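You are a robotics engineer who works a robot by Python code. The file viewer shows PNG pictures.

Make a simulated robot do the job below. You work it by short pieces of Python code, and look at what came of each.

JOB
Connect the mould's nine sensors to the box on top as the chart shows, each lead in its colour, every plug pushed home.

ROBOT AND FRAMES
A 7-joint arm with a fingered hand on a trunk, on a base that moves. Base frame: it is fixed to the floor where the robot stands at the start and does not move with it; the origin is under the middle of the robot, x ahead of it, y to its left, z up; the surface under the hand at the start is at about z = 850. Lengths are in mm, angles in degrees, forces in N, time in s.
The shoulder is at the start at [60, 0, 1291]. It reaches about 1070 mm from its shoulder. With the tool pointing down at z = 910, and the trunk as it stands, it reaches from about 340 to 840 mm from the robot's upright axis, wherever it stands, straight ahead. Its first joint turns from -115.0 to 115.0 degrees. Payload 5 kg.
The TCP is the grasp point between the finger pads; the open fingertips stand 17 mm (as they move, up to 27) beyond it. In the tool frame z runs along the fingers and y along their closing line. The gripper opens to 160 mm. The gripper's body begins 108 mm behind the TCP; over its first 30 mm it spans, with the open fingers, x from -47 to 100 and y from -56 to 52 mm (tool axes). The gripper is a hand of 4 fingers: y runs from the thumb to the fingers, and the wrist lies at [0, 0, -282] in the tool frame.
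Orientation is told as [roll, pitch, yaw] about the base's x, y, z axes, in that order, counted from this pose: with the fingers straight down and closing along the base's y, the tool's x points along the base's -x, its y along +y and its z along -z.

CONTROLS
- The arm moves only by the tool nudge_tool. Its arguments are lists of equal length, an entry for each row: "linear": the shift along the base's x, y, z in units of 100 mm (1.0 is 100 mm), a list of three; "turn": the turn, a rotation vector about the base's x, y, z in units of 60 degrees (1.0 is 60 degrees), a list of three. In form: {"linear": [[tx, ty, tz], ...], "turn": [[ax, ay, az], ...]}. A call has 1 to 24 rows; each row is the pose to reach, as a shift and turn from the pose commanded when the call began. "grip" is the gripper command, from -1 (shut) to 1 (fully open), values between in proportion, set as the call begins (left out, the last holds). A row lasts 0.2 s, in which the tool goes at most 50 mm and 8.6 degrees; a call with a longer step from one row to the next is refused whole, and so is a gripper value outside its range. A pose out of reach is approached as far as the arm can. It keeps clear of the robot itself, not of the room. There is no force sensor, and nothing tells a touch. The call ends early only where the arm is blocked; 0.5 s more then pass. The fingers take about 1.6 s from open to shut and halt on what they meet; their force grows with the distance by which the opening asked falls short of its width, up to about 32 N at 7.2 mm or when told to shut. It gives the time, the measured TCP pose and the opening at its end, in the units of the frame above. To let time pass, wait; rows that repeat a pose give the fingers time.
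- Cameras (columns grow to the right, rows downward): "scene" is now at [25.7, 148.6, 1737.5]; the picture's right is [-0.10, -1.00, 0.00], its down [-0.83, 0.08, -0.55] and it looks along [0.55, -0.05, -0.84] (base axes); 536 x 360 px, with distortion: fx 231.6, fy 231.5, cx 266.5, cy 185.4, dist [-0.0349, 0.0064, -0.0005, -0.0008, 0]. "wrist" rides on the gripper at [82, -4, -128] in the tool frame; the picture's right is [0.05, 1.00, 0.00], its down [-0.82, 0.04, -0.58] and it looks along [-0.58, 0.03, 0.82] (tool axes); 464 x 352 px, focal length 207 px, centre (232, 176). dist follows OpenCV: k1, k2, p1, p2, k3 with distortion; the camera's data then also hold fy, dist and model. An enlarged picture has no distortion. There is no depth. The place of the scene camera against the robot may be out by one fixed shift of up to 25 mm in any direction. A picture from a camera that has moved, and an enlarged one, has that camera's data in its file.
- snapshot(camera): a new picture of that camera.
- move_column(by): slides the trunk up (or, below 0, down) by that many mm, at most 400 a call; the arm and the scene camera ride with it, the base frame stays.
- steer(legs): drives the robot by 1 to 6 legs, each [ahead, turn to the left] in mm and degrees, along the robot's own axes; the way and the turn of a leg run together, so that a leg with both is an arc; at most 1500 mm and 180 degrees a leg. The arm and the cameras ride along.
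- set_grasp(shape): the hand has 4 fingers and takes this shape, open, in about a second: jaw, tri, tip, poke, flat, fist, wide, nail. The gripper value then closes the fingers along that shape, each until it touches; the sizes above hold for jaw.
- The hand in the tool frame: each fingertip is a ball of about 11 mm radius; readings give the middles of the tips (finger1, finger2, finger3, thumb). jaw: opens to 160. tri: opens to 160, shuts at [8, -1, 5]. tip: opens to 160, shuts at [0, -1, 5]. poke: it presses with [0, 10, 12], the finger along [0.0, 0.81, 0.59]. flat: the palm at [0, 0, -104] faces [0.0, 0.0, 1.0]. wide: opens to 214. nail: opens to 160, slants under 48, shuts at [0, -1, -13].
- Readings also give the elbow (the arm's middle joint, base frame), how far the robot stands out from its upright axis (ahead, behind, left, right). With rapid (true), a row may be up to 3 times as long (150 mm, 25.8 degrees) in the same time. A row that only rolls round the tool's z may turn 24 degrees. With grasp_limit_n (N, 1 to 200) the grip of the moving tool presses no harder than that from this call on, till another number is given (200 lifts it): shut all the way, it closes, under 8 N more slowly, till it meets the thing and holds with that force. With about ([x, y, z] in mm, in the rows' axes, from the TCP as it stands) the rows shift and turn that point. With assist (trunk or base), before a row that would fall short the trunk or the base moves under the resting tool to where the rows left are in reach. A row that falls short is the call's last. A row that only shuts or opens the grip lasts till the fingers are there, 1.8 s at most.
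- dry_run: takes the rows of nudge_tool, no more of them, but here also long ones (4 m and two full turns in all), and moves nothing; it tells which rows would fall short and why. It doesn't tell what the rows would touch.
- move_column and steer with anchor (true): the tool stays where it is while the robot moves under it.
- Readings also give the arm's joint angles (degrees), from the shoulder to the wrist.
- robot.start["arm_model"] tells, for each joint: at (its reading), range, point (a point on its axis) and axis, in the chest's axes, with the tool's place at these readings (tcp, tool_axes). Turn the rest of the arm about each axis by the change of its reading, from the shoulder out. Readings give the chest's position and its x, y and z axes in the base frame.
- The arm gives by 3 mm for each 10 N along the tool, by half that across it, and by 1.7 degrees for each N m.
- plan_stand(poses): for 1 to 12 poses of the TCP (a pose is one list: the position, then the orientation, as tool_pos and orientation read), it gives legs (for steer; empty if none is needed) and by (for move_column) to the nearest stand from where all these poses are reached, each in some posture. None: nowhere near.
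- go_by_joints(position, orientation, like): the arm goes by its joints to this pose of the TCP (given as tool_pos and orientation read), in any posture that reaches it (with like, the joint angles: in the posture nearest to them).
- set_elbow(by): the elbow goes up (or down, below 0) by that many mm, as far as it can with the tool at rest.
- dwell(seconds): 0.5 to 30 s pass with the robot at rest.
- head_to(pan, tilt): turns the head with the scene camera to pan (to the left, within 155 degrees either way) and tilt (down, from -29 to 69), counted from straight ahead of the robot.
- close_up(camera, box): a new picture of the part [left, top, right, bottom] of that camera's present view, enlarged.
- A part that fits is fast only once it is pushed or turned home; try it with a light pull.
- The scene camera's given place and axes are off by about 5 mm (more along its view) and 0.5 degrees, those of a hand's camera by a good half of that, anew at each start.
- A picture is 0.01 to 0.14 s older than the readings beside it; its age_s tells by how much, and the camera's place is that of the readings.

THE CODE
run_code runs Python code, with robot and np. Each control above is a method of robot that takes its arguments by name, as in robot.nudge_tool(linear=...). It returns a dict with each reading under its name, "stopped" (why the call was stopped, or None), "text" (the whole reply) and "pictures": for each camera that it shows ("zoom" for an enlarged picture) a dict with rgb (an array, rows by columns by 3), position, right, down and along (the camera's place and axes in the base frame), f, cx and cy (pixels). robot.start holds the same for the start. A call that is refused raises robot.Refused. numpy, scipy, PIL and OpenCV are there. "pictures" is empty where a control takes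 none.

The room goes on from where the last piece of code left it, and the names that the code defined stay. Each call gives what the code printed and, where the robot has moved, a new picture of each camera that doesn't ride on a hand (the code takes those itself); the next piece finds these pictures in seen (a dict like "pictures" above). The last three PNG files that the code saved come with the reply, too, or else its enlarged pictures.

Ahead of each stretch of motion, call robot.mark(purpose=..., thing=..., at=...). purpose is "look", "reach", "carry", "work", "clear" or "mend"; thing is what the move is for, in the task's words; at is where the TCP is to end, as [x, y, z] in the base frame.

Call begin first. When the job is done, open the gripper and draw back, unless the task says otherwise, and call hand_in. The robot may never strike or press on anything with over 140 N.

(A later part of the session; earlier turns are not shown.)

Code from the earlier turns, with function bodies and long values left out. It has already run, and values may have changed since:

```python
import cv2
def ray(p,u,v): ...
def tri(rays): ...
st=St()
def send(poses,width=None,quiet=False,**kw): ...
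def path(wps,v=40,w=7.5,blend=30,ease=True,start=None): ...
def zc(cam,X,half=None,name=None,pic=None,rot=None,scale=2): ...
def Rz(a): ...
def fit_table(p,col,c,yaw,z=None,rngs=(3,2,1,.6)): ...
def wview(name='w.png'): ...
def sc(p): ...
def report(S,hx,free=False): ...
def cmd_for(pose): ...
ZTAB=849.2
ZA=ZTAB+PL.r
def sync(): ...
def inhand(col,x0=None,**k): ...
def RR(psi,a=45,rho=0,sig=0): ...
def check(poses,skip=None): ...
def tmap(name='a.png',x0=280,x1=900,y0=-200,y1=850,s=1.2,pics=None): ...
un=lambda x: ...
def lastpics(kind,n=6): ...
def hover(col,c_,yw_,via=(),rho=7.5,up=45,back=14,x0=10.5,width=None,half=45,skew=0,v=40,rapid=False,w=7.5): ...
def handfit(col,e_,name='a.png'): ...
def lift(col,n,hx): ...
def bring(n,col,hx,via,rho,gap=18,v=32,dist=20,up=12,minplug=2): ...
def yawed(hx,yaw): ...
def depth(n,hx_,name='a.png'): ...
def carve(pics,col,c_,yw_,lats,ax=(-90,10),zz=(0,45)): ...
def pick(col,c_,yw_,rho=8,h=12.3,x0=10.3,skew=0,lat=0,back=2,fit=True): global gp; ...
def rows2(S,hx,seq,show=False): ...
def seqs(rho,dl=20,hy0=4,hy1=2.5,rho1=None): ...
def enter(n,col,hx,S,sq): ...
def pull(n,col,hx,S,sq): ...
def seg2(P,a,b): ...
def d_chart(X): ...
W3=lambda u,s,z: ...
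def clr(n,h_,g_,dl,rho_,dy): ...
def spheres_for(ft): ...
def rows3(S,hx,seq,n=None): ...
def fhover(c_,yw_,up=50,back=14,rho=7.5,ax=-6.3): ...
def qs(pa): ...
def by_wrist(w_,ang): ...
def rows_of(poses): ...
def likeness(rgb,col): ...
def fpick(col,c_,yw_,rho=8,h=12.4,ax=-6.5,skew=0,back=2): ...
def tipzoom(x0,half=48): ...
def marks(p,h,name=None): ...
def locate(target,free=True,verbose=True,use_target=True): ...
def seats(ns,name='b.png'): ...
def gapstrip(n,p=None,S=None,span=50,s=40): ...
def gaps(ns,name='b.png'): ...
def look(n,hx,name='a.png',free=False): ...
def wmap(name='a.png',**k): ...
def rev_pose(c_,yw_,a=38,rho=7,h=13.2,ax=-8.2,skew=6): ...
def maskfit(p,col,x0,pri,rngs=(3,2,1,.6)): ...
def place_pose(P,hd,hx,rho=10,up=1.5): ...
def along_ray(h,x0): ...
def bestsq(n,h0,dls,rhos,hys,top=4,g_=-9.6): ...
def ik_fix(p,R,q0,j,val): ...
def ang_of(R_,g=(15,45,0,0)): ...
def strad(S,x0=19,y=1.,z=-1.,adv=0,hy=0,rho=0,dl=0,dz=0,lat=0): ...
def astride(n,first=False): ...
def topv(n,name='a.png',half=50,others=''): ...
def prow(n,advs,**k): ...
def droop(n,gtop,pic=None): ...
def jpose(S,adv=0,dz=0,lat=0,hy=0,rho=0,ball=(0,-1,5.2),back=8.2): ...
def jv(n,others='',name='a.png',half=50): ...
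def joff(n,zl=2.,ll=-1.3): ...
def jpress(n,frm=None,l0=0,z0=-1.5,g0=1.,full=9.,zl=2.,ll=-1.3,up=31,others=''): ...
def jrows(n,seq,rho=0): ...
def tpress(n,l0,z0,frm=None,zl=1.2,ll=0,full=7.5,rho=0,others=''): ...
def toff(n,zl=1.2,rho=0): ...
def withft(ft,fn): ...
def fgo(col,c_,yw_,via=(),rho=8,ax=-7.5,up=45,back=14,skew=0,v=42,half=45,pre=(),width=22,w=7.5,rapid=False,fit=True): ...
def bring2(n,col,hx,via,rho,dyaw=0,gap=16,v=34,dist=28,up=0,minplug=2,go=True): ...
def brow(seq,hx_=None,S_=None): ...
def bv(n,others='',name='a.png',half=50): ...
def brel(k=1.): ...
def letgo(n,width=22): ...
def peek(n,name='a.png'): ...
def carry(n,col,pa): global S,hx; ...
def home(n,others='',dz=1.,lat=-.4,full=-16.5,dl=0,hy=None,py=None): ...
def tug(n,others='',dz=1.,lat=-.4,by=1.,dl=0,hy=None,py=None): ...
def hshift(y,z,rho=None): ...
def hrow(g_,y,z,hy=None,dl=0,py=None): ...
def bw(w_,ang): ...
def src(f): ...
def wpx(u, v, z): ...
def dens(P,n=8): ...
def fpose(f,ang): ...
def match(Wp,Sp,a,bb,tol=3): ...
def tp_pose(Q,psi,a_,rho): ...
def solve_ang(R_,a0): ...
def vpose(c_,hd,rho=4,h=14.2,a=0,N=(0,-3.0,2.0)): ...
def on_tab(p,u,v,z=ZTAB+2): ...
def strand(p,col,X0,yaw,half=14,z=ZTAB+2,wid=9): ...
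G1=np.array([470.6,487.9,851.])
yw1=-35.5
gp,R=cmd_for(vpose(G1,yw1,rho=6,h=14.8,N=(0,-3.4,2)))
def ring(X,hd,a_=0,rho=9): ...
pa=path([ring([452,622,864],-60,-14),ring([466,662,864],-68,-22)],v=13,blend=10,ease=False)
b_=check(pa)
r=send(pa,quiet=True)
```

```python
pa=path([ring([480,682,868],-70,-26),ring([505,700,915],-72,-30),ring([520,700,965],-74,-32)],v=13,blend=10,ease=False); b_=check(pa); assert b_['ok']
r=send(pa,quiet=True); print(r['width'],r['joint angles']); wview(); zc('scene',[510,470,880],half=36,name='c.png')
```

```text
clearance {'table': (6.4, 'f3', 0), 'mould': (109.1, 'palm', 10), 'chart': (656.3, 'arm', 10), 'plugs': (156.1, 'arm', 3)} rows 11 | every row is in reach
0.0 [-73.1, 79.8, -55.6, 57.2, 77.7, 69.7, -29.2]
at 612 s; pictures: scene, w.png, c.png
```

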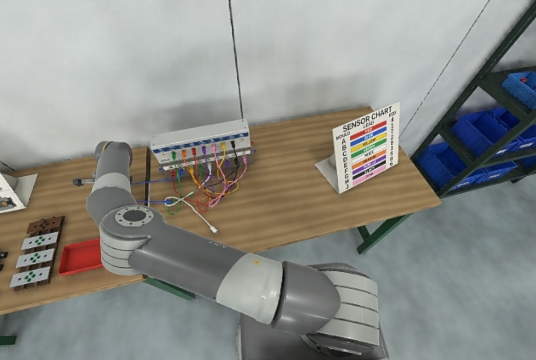

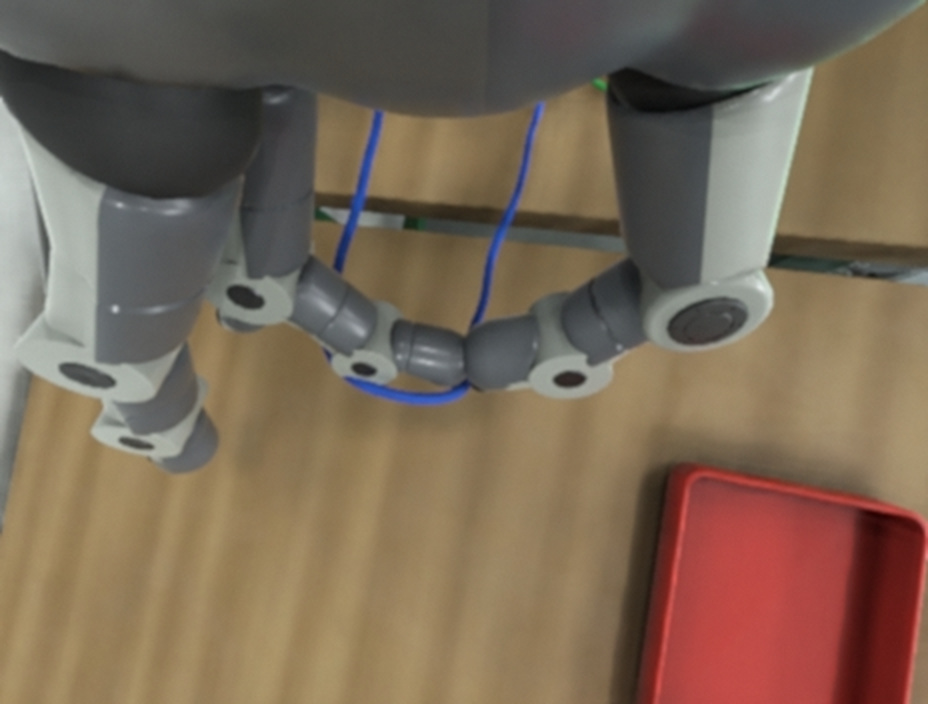

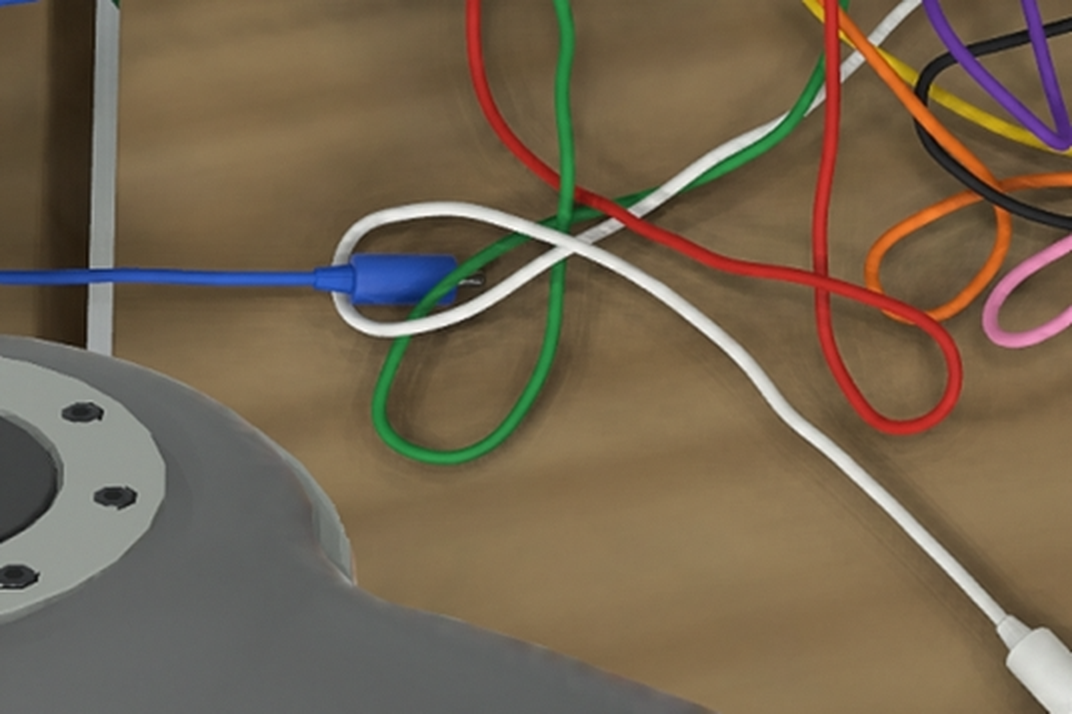

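```python
pa=path([ring([520,660,1018],-68,-28),ring([516,602,1068],-60,-20),ring([512,566,1120],-52,-12)],v=20,blend=14); b_=check(pa); assert b_['ok']
r=send(pa,quiet=True); print(r['width'],r['joint angles']); wview(); zc('scene',[510,490,900],half=40,name='c.png')
```

```text
clearance {'table': (106.5, 'f3', 0), 'mould': (95.9, 'f3', 7), 'chart': (655.6, 'arm', 3), 'plugs': (154.7, 'palm', 2)} rows 12 | every row is in reach
0.0 [-79.7, 62.3, -64.9, 70.9, 43.9, 88.3, -49.7]
at 614 s; pictures: scene, w.png, c.png
```

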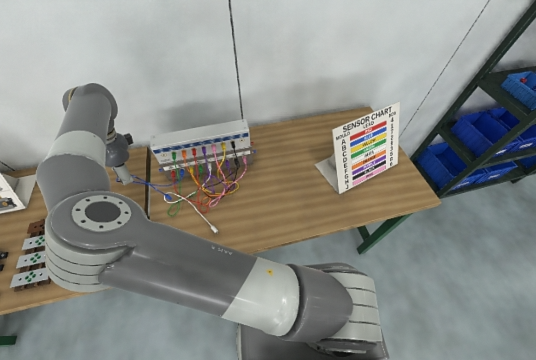

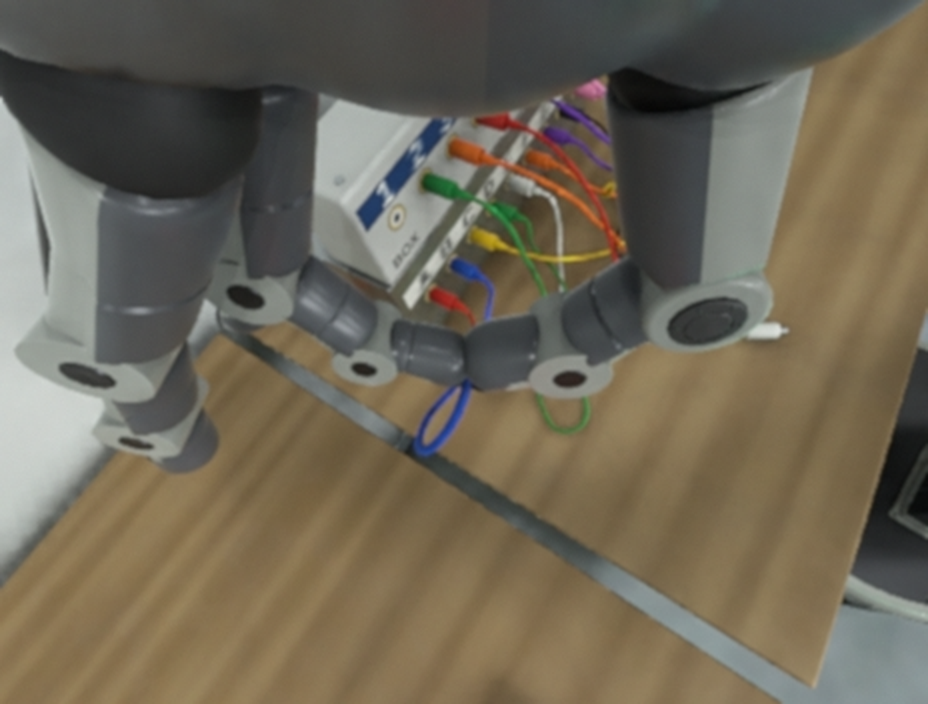

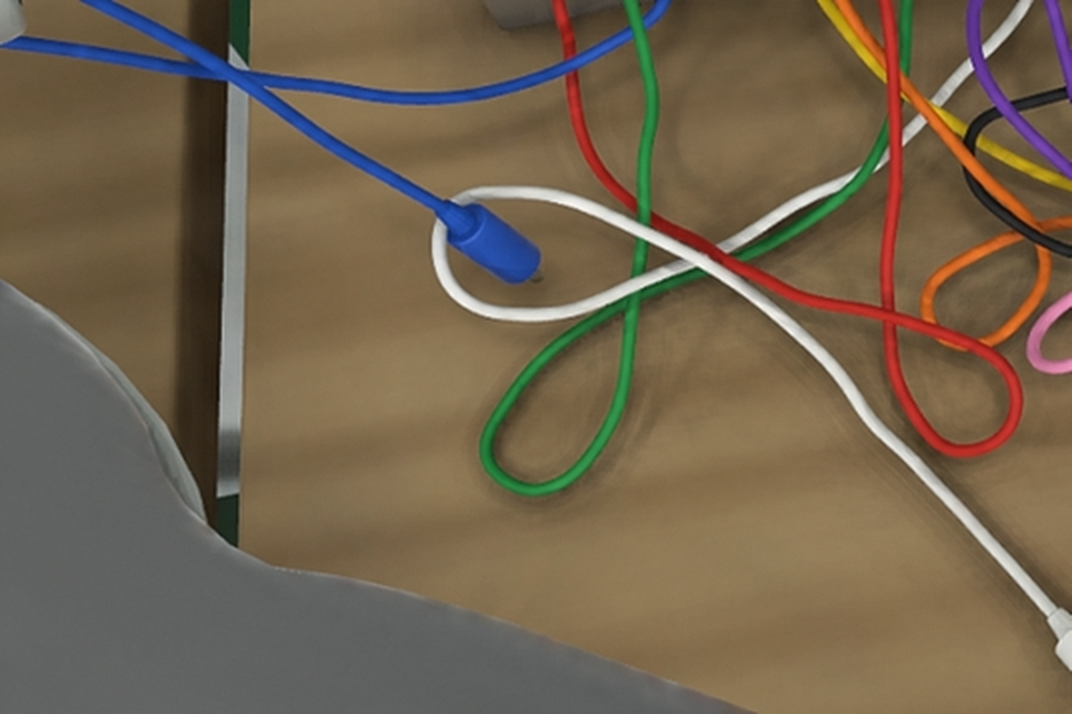

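```python
robot.mark(purpose='mend',thing='blue plug, caught on the white loop',at=[505,490,1112])
pa=path([ring([500,490,1112],-50,-8)],v=22); b_=check(pa); assert b_['ok']
r=send(pa,quiet=True); print(r['width'],r['joint angles']); wview(); zc('scene',[510,470,900],half=32,name='c.png')
```

```text
clearance {'table': (260.6, 'f3', 4), 'mould': (78.3, 'f3', 4), 'chart': (610.8, 'palm', 4), 'plugs': (127.9, 'f3', 4)} rows 5 | every row is in reach
0.0 [-85.6, 58.0, -68.1, 86.6, 43.3, 83.0, -57.7]
at 617 s; pictures: scene, w.png, c.png
```

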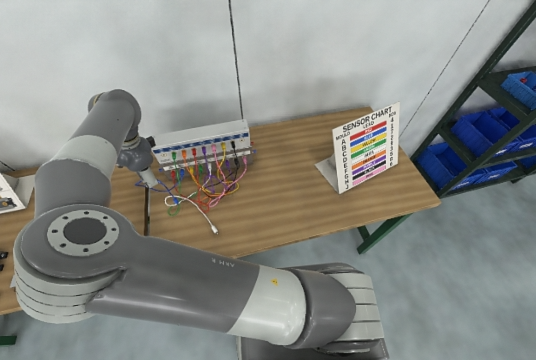

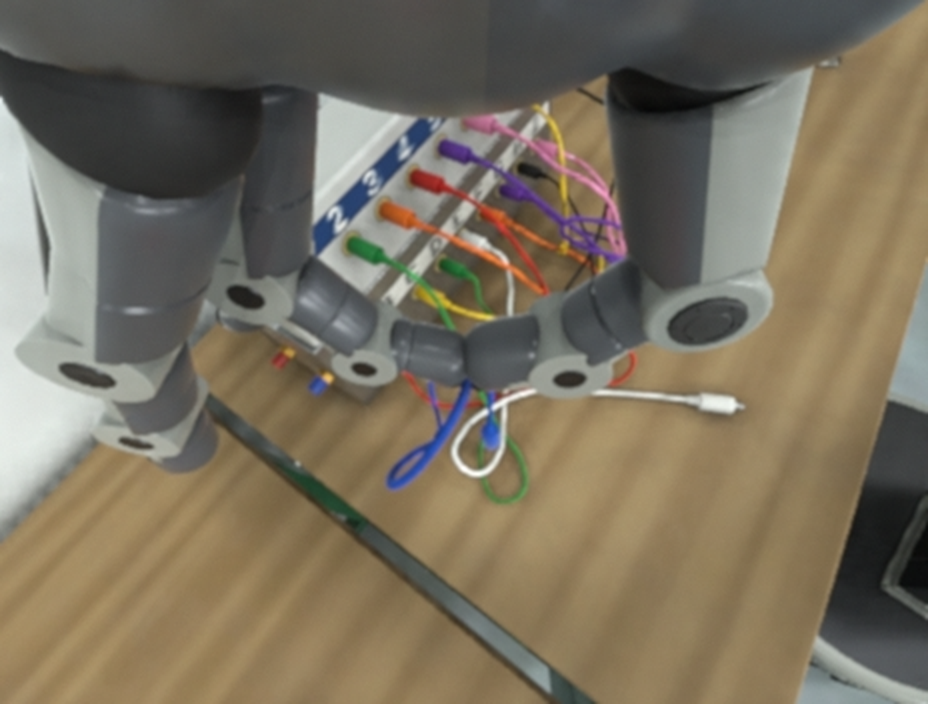

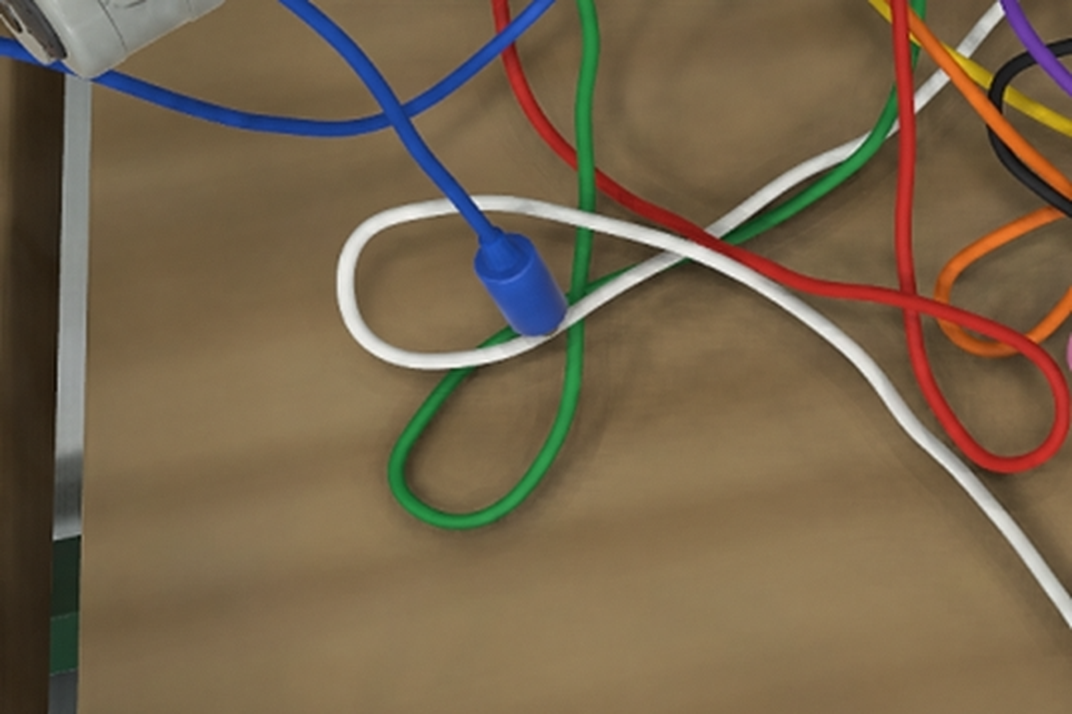

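```python
p=robot.snapshot(camera='wrist')['pictures']['wrist']; bb=sc(zc('scene',[510,470,900],half=32))
Xp,e=tri([ray(p,464-491/2,352-436/2),ray(bb,520/2,285/2)]); print(Xp,e)
drop=1112-(Xp[2]-24); print(drop)
pa=path([ring([500,492,1168],-45,-2),ring([518,580,1165],-15,14),ring([556,648,852+drop+12],18,30)],v=26,blend=22); b_=check(pa); print(qs(pa).round(0)[::4]); assert b_['ok']
robot.mark(purpose='carry',thing='blue plug, by its lead, to free table',at=[395,535,875])
r=send(pa,quiet=True); print(r['width'],r['joint angles']); wview(); zc('scene',[540,600,900],half=50,name='c.png')
```

```text
[541.5 468.3 884.2] [0.6, 0.6]
251.7855089655542
clearance {'table': (252.8, 'f1', 11), 'mould': (82.3, 'f3', 0), 'chart': (614.0, 'palm', 0), 'plugs': (133.2, 'f3', 0)} rows 12 | every row is in reach
[[-87.  57. -69.  86.  41.  83. -58.]
 [-89.  59. -70.  75.  32.  83. -63.]
 [-89.  63. -66.  69.  35.  66. -77.]]
0.0 [-86.8, 63.2, -59.3, 69.8, 41.6, 50.0, -89.8]
at 621 s; pictures: scene, w.png, c.png
```

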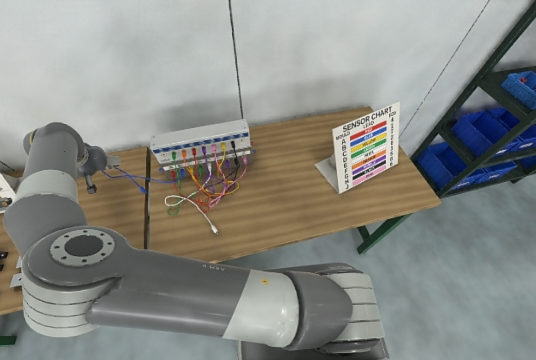

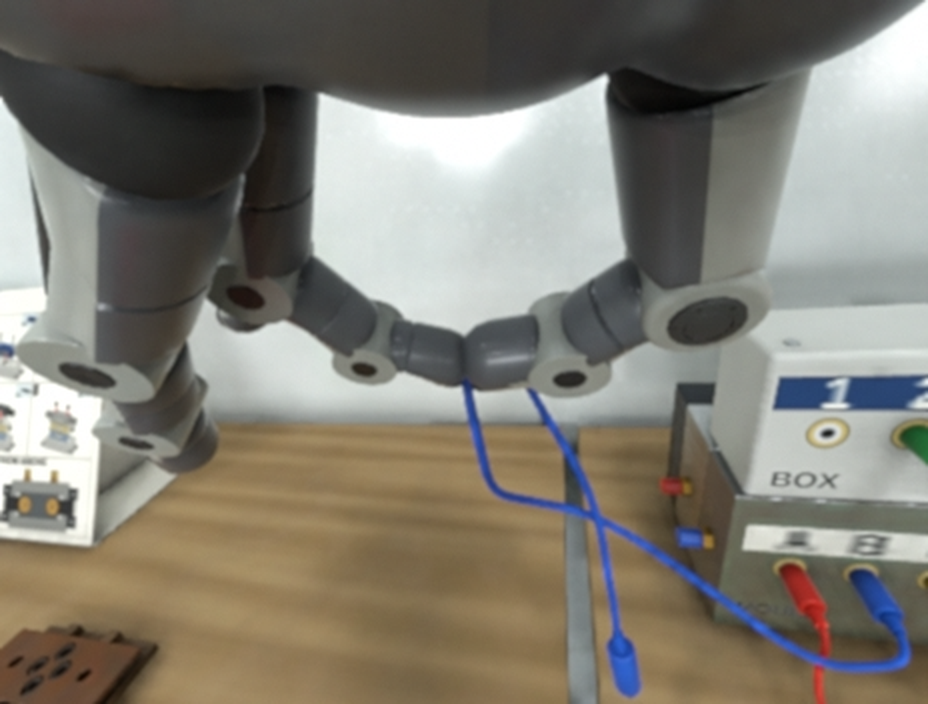

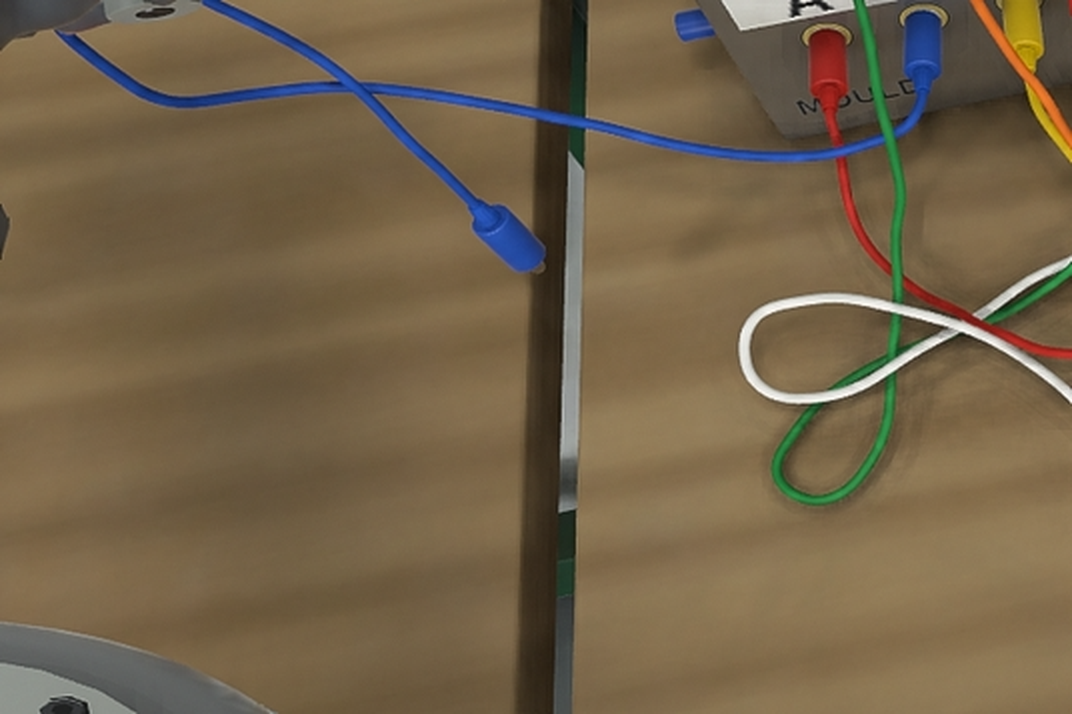

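```python
def blob(p,col,X,half=16):
    z=zc(p,X,half=half); 
    if p=='scene': z=sc(z)
    return z
for i in range(2):
    p=robot.snapshot(camera='wrist')['pictures']['wrist']; bb=sc(zc('scene',[540,600,900],half=50,name='c.png')); wview()
    def cen(pp,u,v,r_):
        lk=cv2.blur((likeness(pp['rgb'],'blue')>.5).astype(np.float32),(r_,r_)); m=np.zeros_like(lk); m[max(0,int(v-40)):int(v+40),max(0,int(u-40)):int(u+40)]=1; j,i=np.nonzero(lk*m>=(lk*m).max()*.95); return i.mean()+.5,j.mean()+.5
    print(tri([ray(p,*cen(p,464-625/2,352-665/2,11)),ray(bb,*cen(bb,510/2,238/2,19))]))
print(st.last['t'])
```

```text
(array([586. , 596.8, 921.6]), [0.6, 0.6])
(array([586. , 596.8, 921.4]), [0.6, 0.6])
620.2
at 621 s; pictures: c.png, w.png
```

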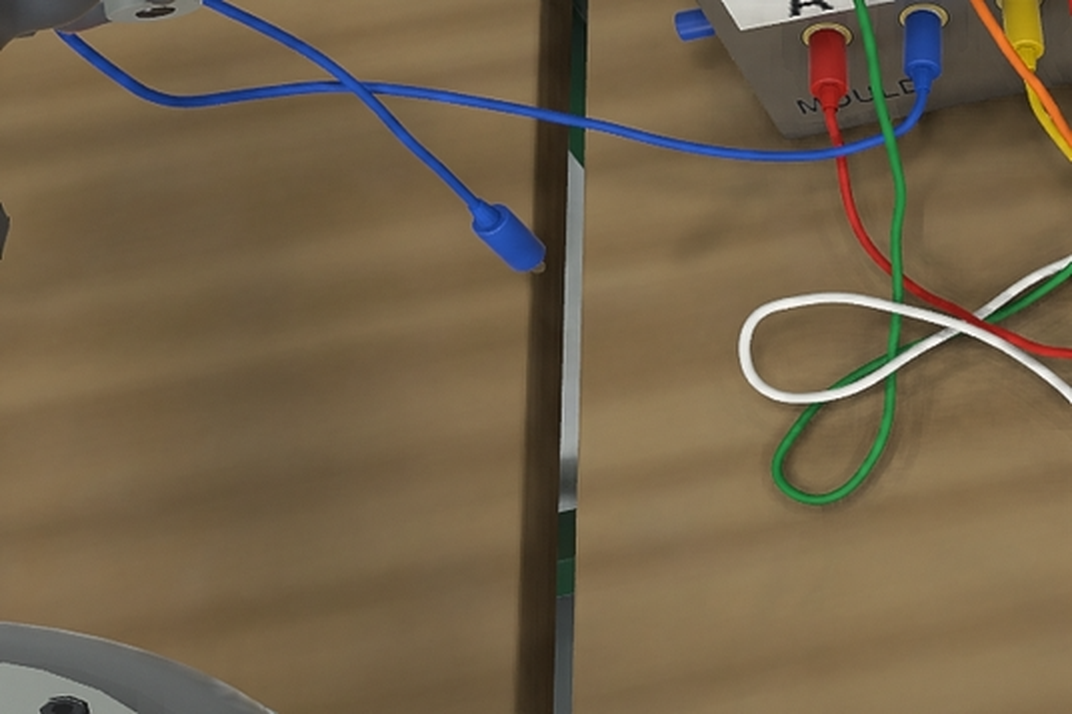

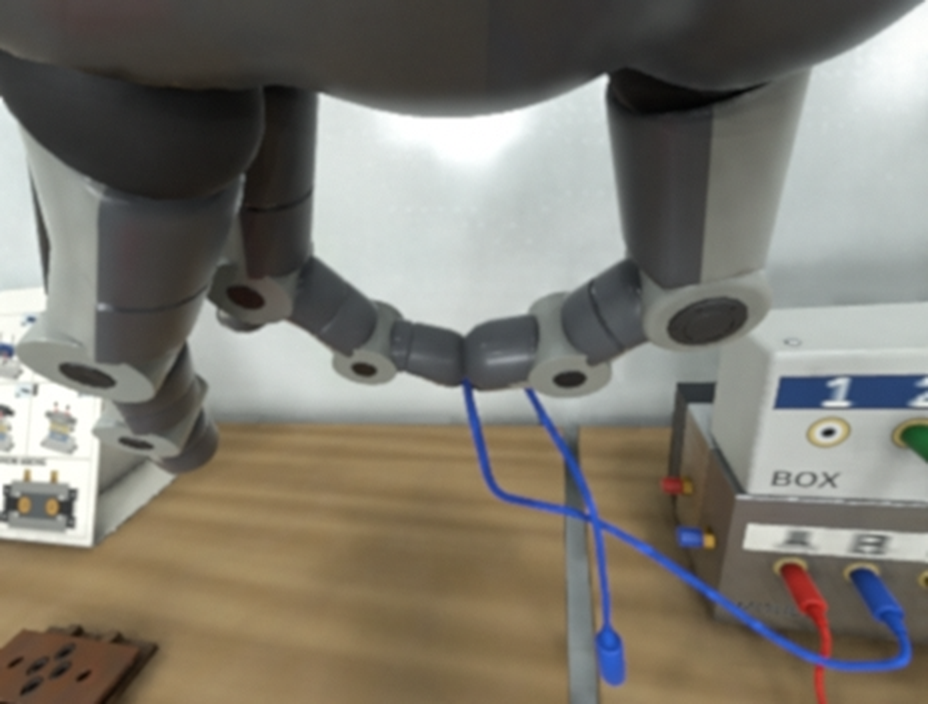

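```python
pa=path([ring([548,706,1078],28,33),ring([535,700,1050],28,34),ring([478,668,975],26,36),ring([405,622,880],24,38)],v=20,blend=14); b_=check(pa); print(qs(pa).round(0)[::4]); assert b_['ok']
r=send(pa,quiet=True); print(r['width'],r['joint angles']); wview(); zc('scene',[520,620,860],half=50,name='c.png')
```

```text
clearance {'table': (13.9, 'f1', 17), 'mould': (132.0, 'th', 0), 'chart': (731.9, 'arm', 17), 'plugs': (189.0, 'th', 0)} rows 18 | every row is in reach
[[ -86.   64.  -58.   69.   43.   49.  -91.]
 [ -85.   68.  -52.   66.   48.   41.  -96.]
 [ -90.   67.  -48.   78.   57.   26.  -97.]
 [ -91.   65.  -39.   87.   67.   11. -100.]
 [ -81.   62.  -16.   94.   69.  -13.  -99.]]
0.0 [-79.3, 61.8, -13.4, 94.2, 68.4, -15.7, -98.0]
at 625 s; pictures: scene, w.png, c.png
```

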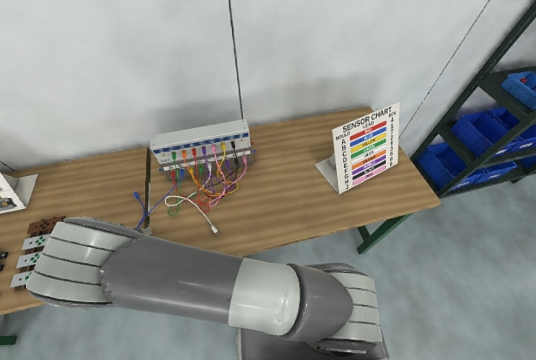

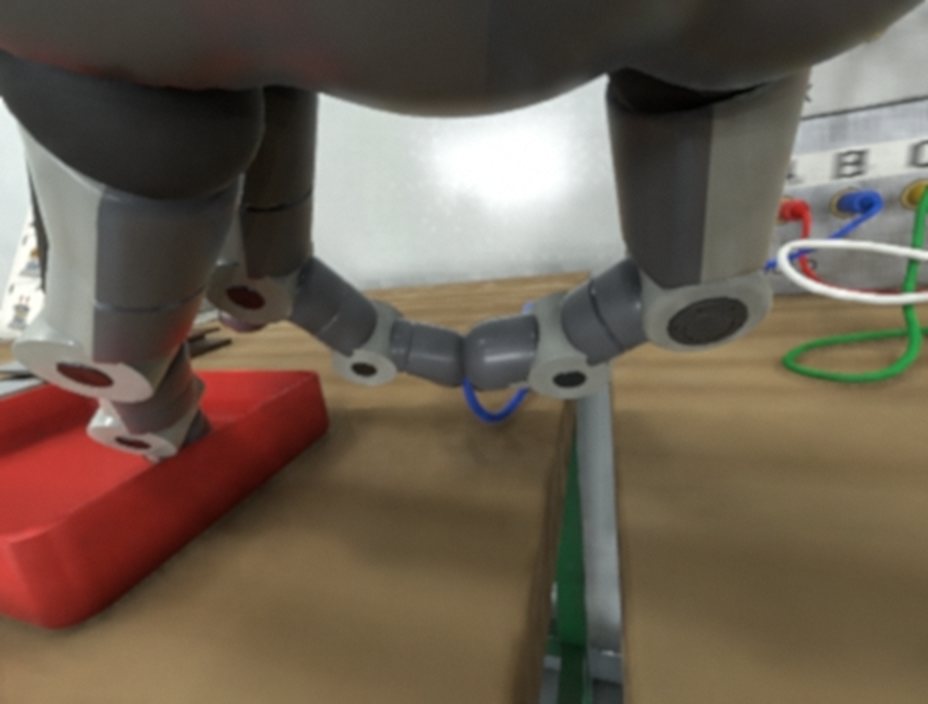

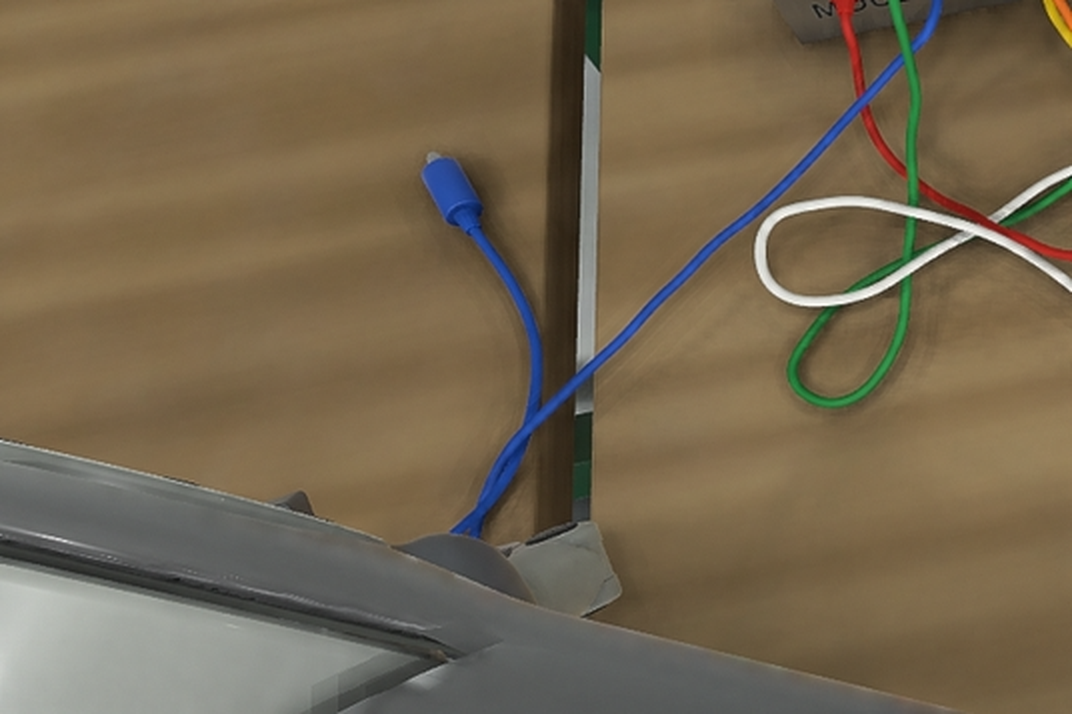

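```python
print('give',(np.array(st.last['tool_pos'])-st.p).round(1),st.last['fingertips'])
b=sc(zc('scene',[590,655,856],half=22)); o,d_=ray(sc(zc('scene',[520,620,860],half=50)),450/2,188/2); c0=o+d_*(ZA-o[2])/d_[2]; q=fit_table(b,'blue',c0,38); print(q[0],q[1],q[3])
robot.mark(purpose='clear',thing='blue lead',at=list(map(float,st.p+[20,0,70])))
p0=st.p.copy(); R_=st.R
send([(p0+[0,2,10],R_),(p0+[0,2,22],R_)],quiet=True)
r=send([(p0+[2,2,26],R_),(p0+[6,2,34],R_),(p0+[16,2,52],R_),(p0+[35,3,72],R_),(p0+[55,4,84],R_)],quiet=True,width=24,grasp_limit_n=200); print(r['width']); sync(); wview(); tmap('c.png',230,810,-120,900,1.05)
```

```text
give [-0.  -0.5  1.5] [[30.7, 95.2, 4.6], [1.0, 6.9, -9.7], [-30.1, 94.8, 4.9], [0.7, -11.5, -12.0]]
[605.2 658.7 856.6] 32.72079949918329 0.10100062452858835
23.7
at 628 s; pictures: scene, w.png, c.png
```

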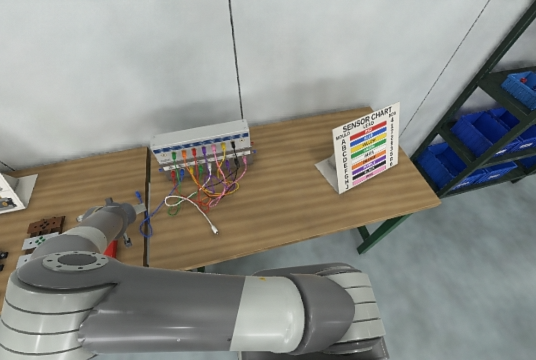

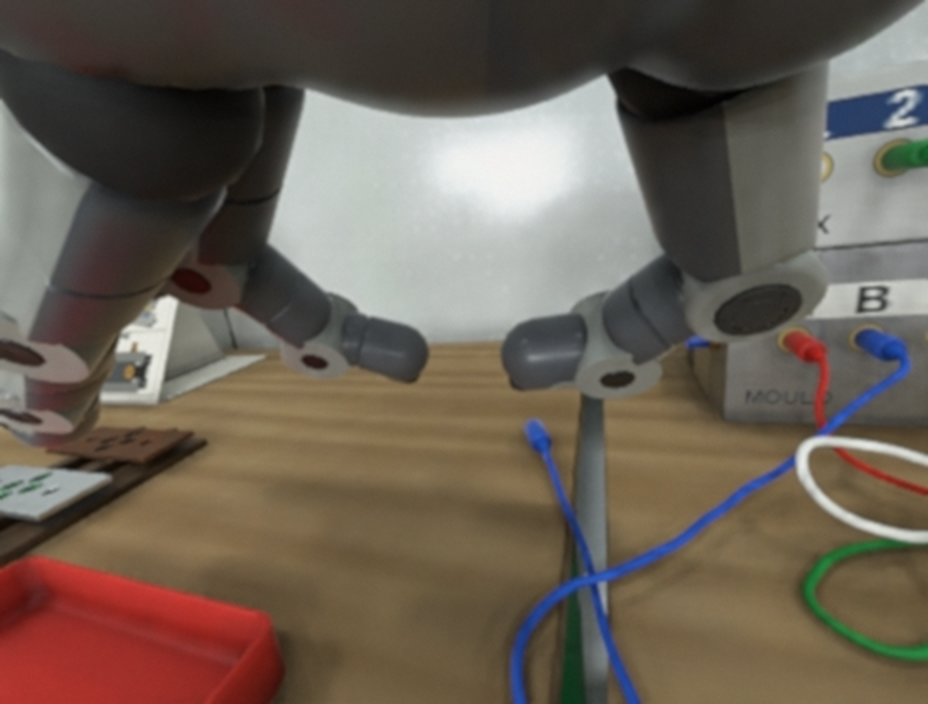

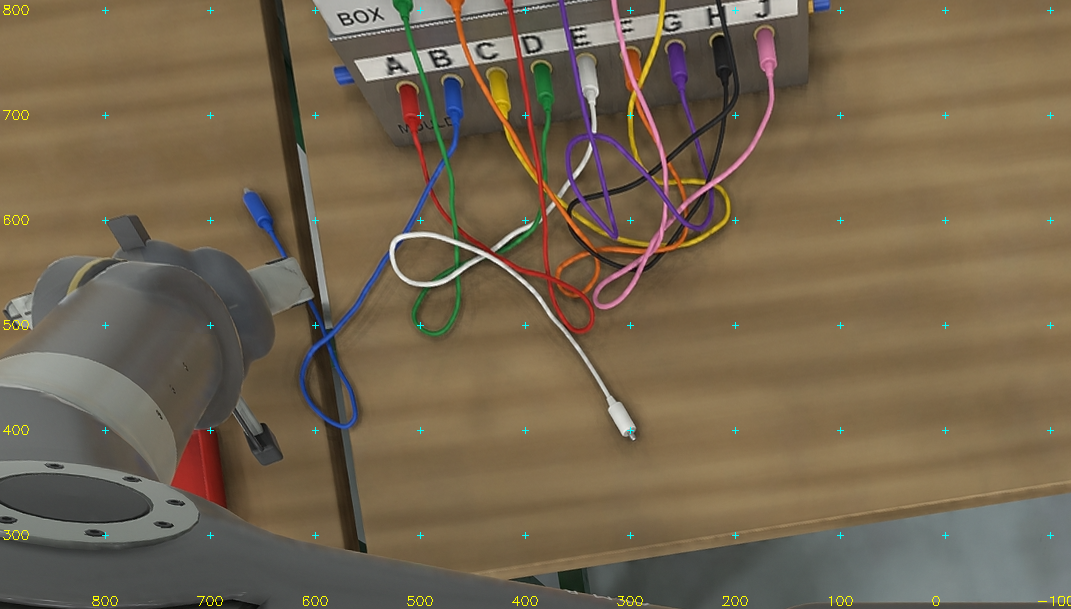

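```python
b=sc(zc('scene',[610,655,856],half=22)); q=fit_table(b,'blue',np.array([610,655,ZA]),30); cB,ywB=q[0],q[1]; print(cB,ywB,q[3],q[4])
c_,yw_=hover('blue',cB,ywB,rho=8,up=35,back=12,x0=9.8,width=23,v=34,skew=1)
print((c_-cB)@Rz(ywB))
```

```text
[607.2 652.  856.6] 30.273399897418997 0.12995915827964277 104
clearance {'table': (4.2, 'th', 6), 'mould': (62.3, 'th', 6), 'chart': (607.8, 'arm', 6), 'plugs': (73.6, 'th', 5)} rows 7 | every row is in reach
blue at [607.6 652.4 856.6] 30.4 moved [0.6 0.1 0. ] res 0.25 100 | free [ 0.6  0.  -0.2] 30.4 0.22
[0.6 0.1 0. ]
at 629 s; pictures: scene, w.png, a.png
```

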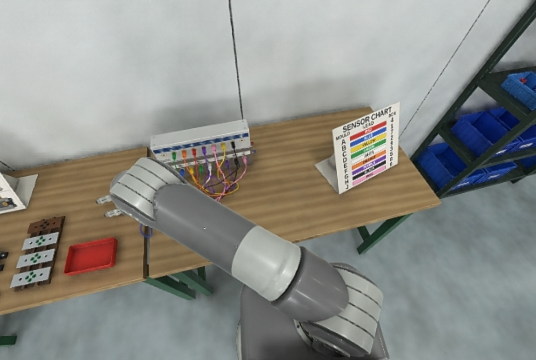

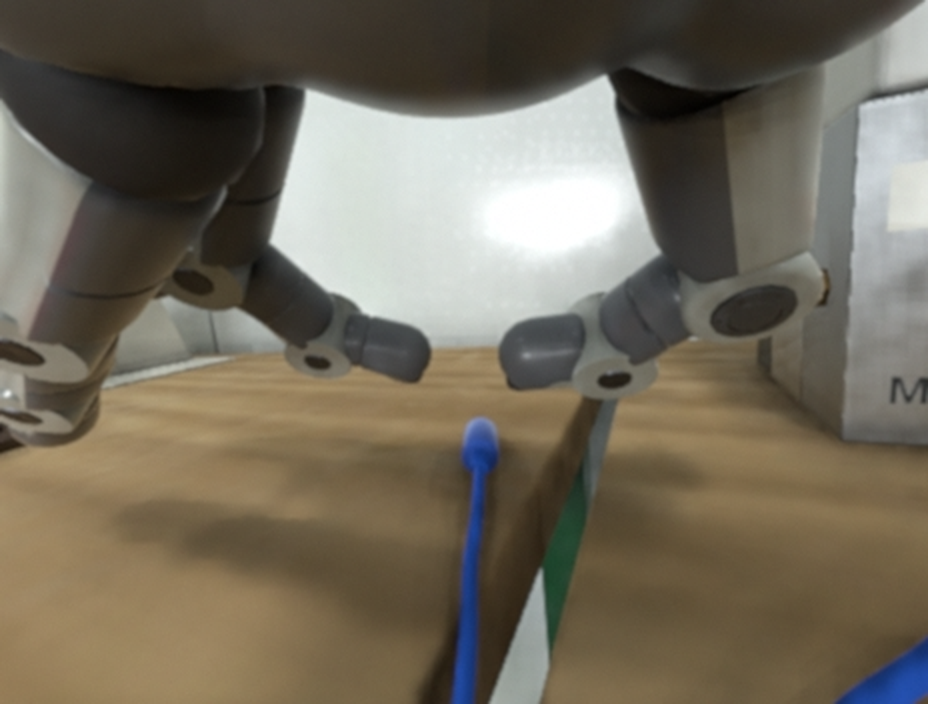

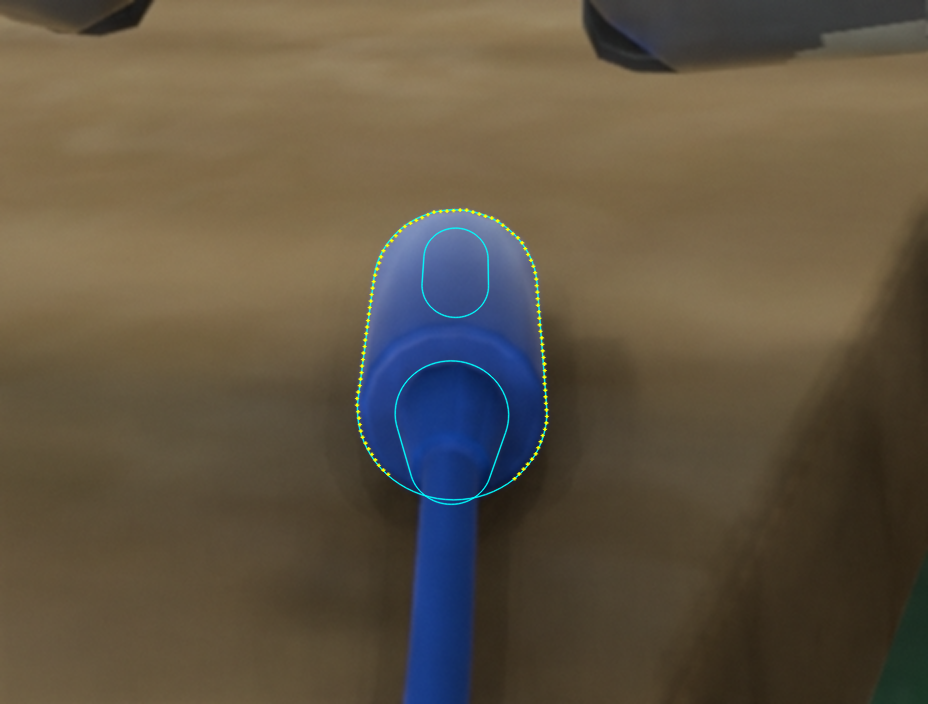

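```python
def tray(p):
    p=sc(p); im=p['rgb'].astype(int); m=((im[...,0]>1.9*im[...,1])&(im[...,0]>1.9*im[...,2])&(im[...,0]>70)).astype(np.uint8); m[:,130:]=0; m[:225]=0; m[290:]=0
    n,lab,stt,ce=cv2.connectedComponentsWithStats(m); k=1+stt[1:,4].argmax(); j,i=np.nonzero(lab==k); X=np.array([on_tab(p,u+.5,v+.5,ZTAB+18)[:2] for u,v in zip(i,j)],np.float32); return cv2.minAreaRect(X)
print('start',tray(robot.start['pictures']['scene'])); print('now',tray(robot.snapshot(camera='scene')['pictures']['scene']))
hx=pick('blue',c_,yw_,rho=8,h=12.4,x0=9.3,skew=1); print(hx,st.last['width'])
```

```text
start ((343.190673828125, 789.2930297851562), (122.54462432861328, 187.6775360107422), 8.761320114135742)
now ((341.4192199707031, 770.585205078125), (122.23255157470703, 185.8312530517578), 7.451136112213135)
clearance {'table': (1.1, 'th', 4), 'mould': (62.8, 'th', 3), 'chart': (610.6, 'arm', 4), 'plugs': (74.1, 'th', 0)} rows 5 | every row is in reach
off [ 0.1 -0.1  2.2] rot [-0.13, -0.17, -0.17]
tips [[-43.2, 128.2, 15.5], [-18.2, 24.6, 20.6], [-0.8, 123.2, 57.5], [-19.7, -20.3, 16.4]]
before closing: expected [ 9.6 -4.3 -0.  -0.9 -0. ] seen [11.3 -4.1  0.4 -0.8  0.3] 0.23 87
off [-0.8  2.   3.2] rot [0.49, 0.05, 0.02]
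tips [[-39.2, 123.0, 11.0], [-18.3, 16.9, 19.4], [7.9, 108.3, 46.5], [-19.7, -12.9, 16.2]]
w 5.9
in hand [11.02, -3.39, 0.2, -1.63, -0.29] sd [0.39, 0.05, 0.08, 0.22, 0.13] res 0.08 43 14 28
[11.  -3.4  0.2 -1.6 -0.3] 5.9
at 633 s; pictures: scene, a.png, b.png, c.png
```

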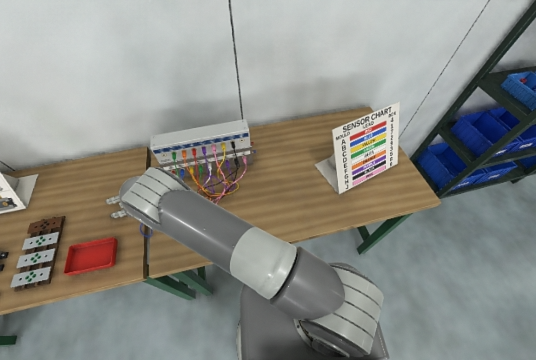

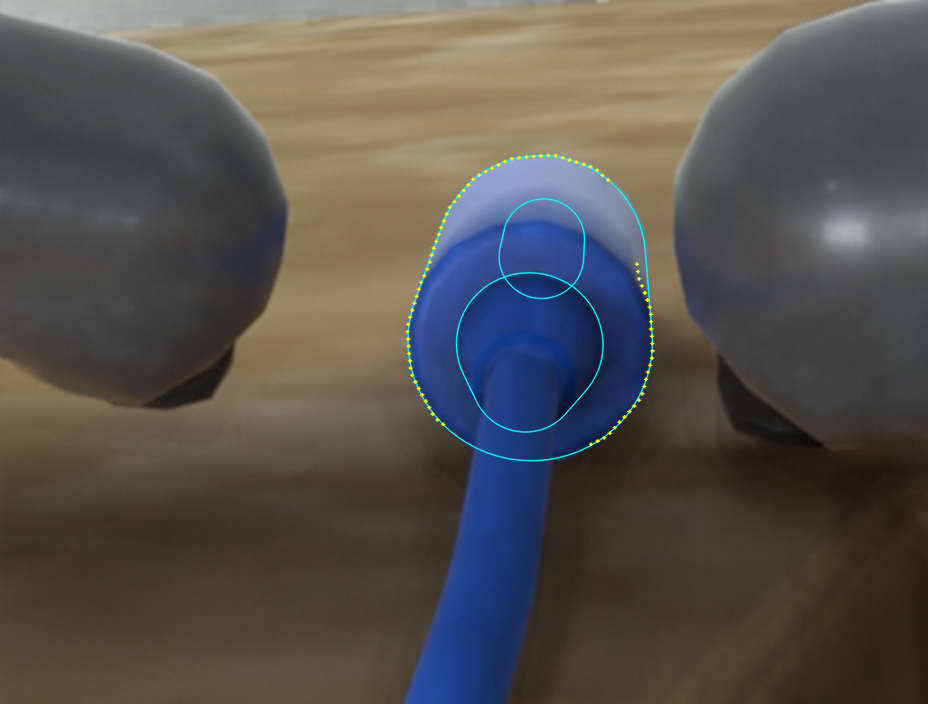

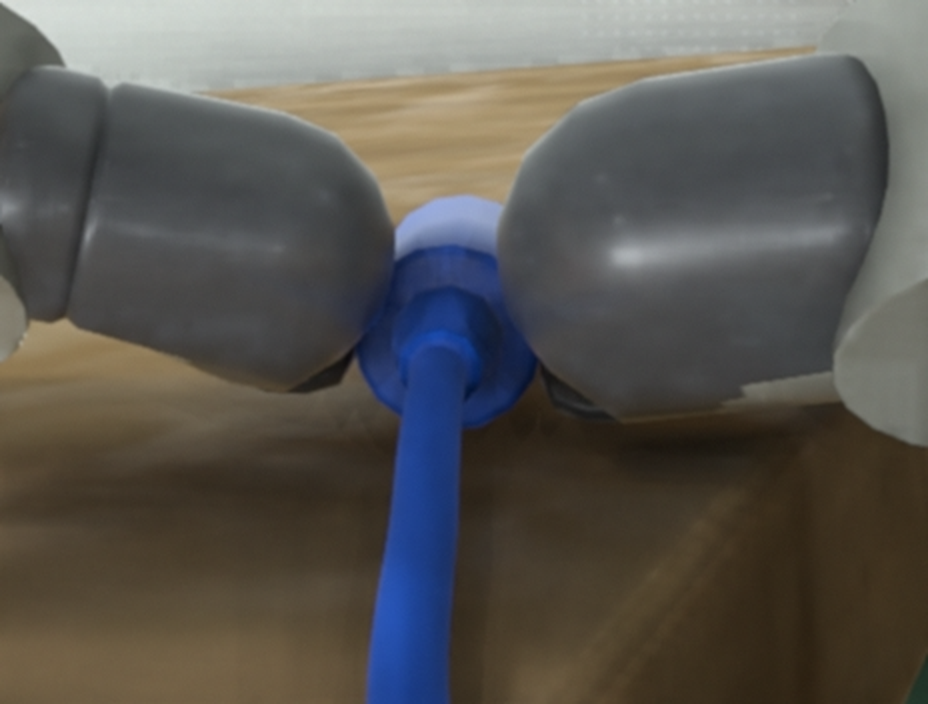

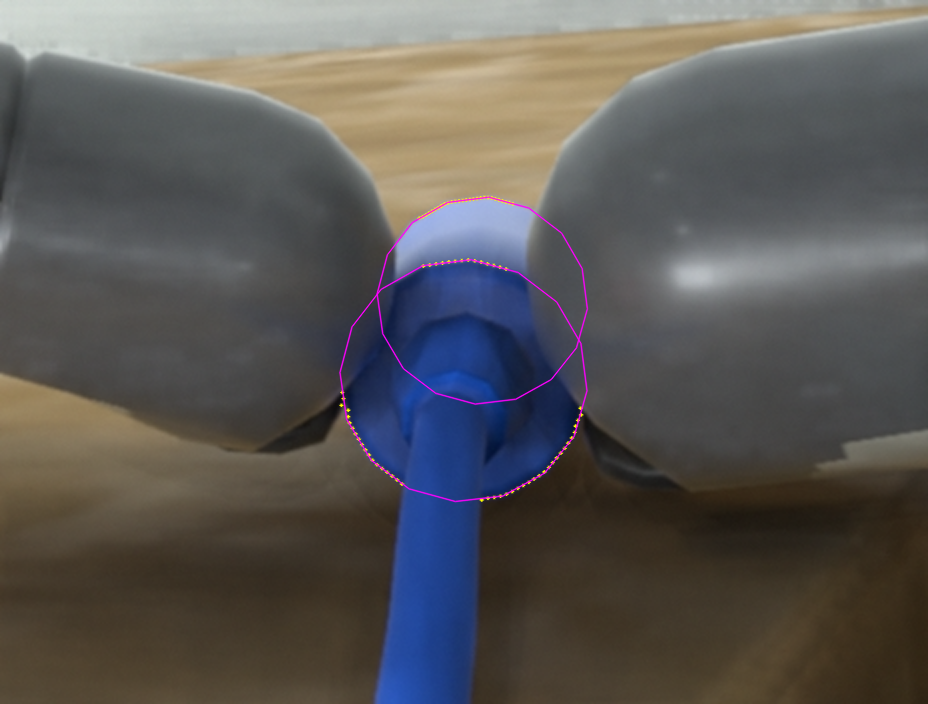

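```python
hx=lift('blue','1',hx); assert hx[0]<13.3 and abs(hx[3])<9
hx=along_ray(hx,hx[0]-1.2); RHO=-17
via=[([585,632,975],RR(26,45,2,0)),([580,540,1045],RR(16,45,-12,0))]
pa=bring2('1','blue',hx,via,RHO,dyaw=0,dist=24,up=12,go=False); print(qs(pa).round(0)[::3])
robot.mark(purpose='carry',thing='blue plug to box socket 1',at=list(map(float,pa[-1][0])))
r=send(pa,quiet=True); print('w',r['width'],r['fingertips'],r['joint angles'])
h2=inhand('blue',hx); S=locate('1'); report(S,along_ray(h2,h2[0]-1.),True); sync(); wview()
```

```text
w 4.0 [[30.6, 97.2, 4.0], [-0.7, 12.2, -11.6], [-29.8, 95.7, 2.4], [0.1, -18.0, -13.5]]
in hand [11.93, -3.31, -0.33, -0.82, 0.02] sd [0.38, 0.05, 0.08, 0.22, 0.13] res 0.08 45 16 29
clearance {'table': (16.9, 'f1', 0), 'mould': (46.3, 'th', 10), 'chart': (586.5, 'th', 9), 'plugs': (21.6, 'th', 10)} rows 11 | every row is in reach
[-95.  84. -73.  86.  46.  36. -86.]
[[ -61.   71.  -11.   73.   53.  -10. -106.]
 [ -87.   71.  -48.   81.   65.   12. -103.]
 [ -99.   77.  -69.   87.   51.   29.  -90.]
 [ -97.   83.  -73.   88.   46.   36.  -86.]]
w 2.3 [[30.1, 92.8, 4.5], [-0.7, 12.2, -11.6], [-29.9, 92.4, 6.0], [0.1, -18.0, -13.5]] [-95.0, 82.0, -71.7, 85.4, 42.2, 35.3, -83.7]
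in hand [11.86, -3.3, -1.01, -1.08, 0.14] sd [0.38, 0.05, 0.08, 0.22, 0.13] res 0.13 44 16 29
socket 1 shift [0.2, -1.48, 1.0, 0.1, -0.02, 0.22] sd [0.13, 0.05, 0.05] {'A': (48, [-1.3, 1.1]), '1': (14, [-1.5, 1.1]), 'B': (47, [-1.2, 1.2]), 'C': (31, [-1.0, 1.2]), '3': (38, [-1.3, 0.9]), 'D': (48, [-0.8, 1.3]), '4': (46, [-1.1, 0.9]), 'E': (47, [-0.6, 1.3]), '5': (33, [-0.8, 0.8]), 'F': (33, [-0.3, 1.4]), '6': (23, [-0.5, 0.7]), 'G': (31, [0.1, 1.5])}
tip-socket (in,left,up) [-15.3   0.2   0. ] yaw -0.3 pitch 0.1 give [-0.4 -0.1  0.7] [-0.05, 0.11, -0.07] w 2.3
at 638 s; pictures: scene, a.png, w.png
```

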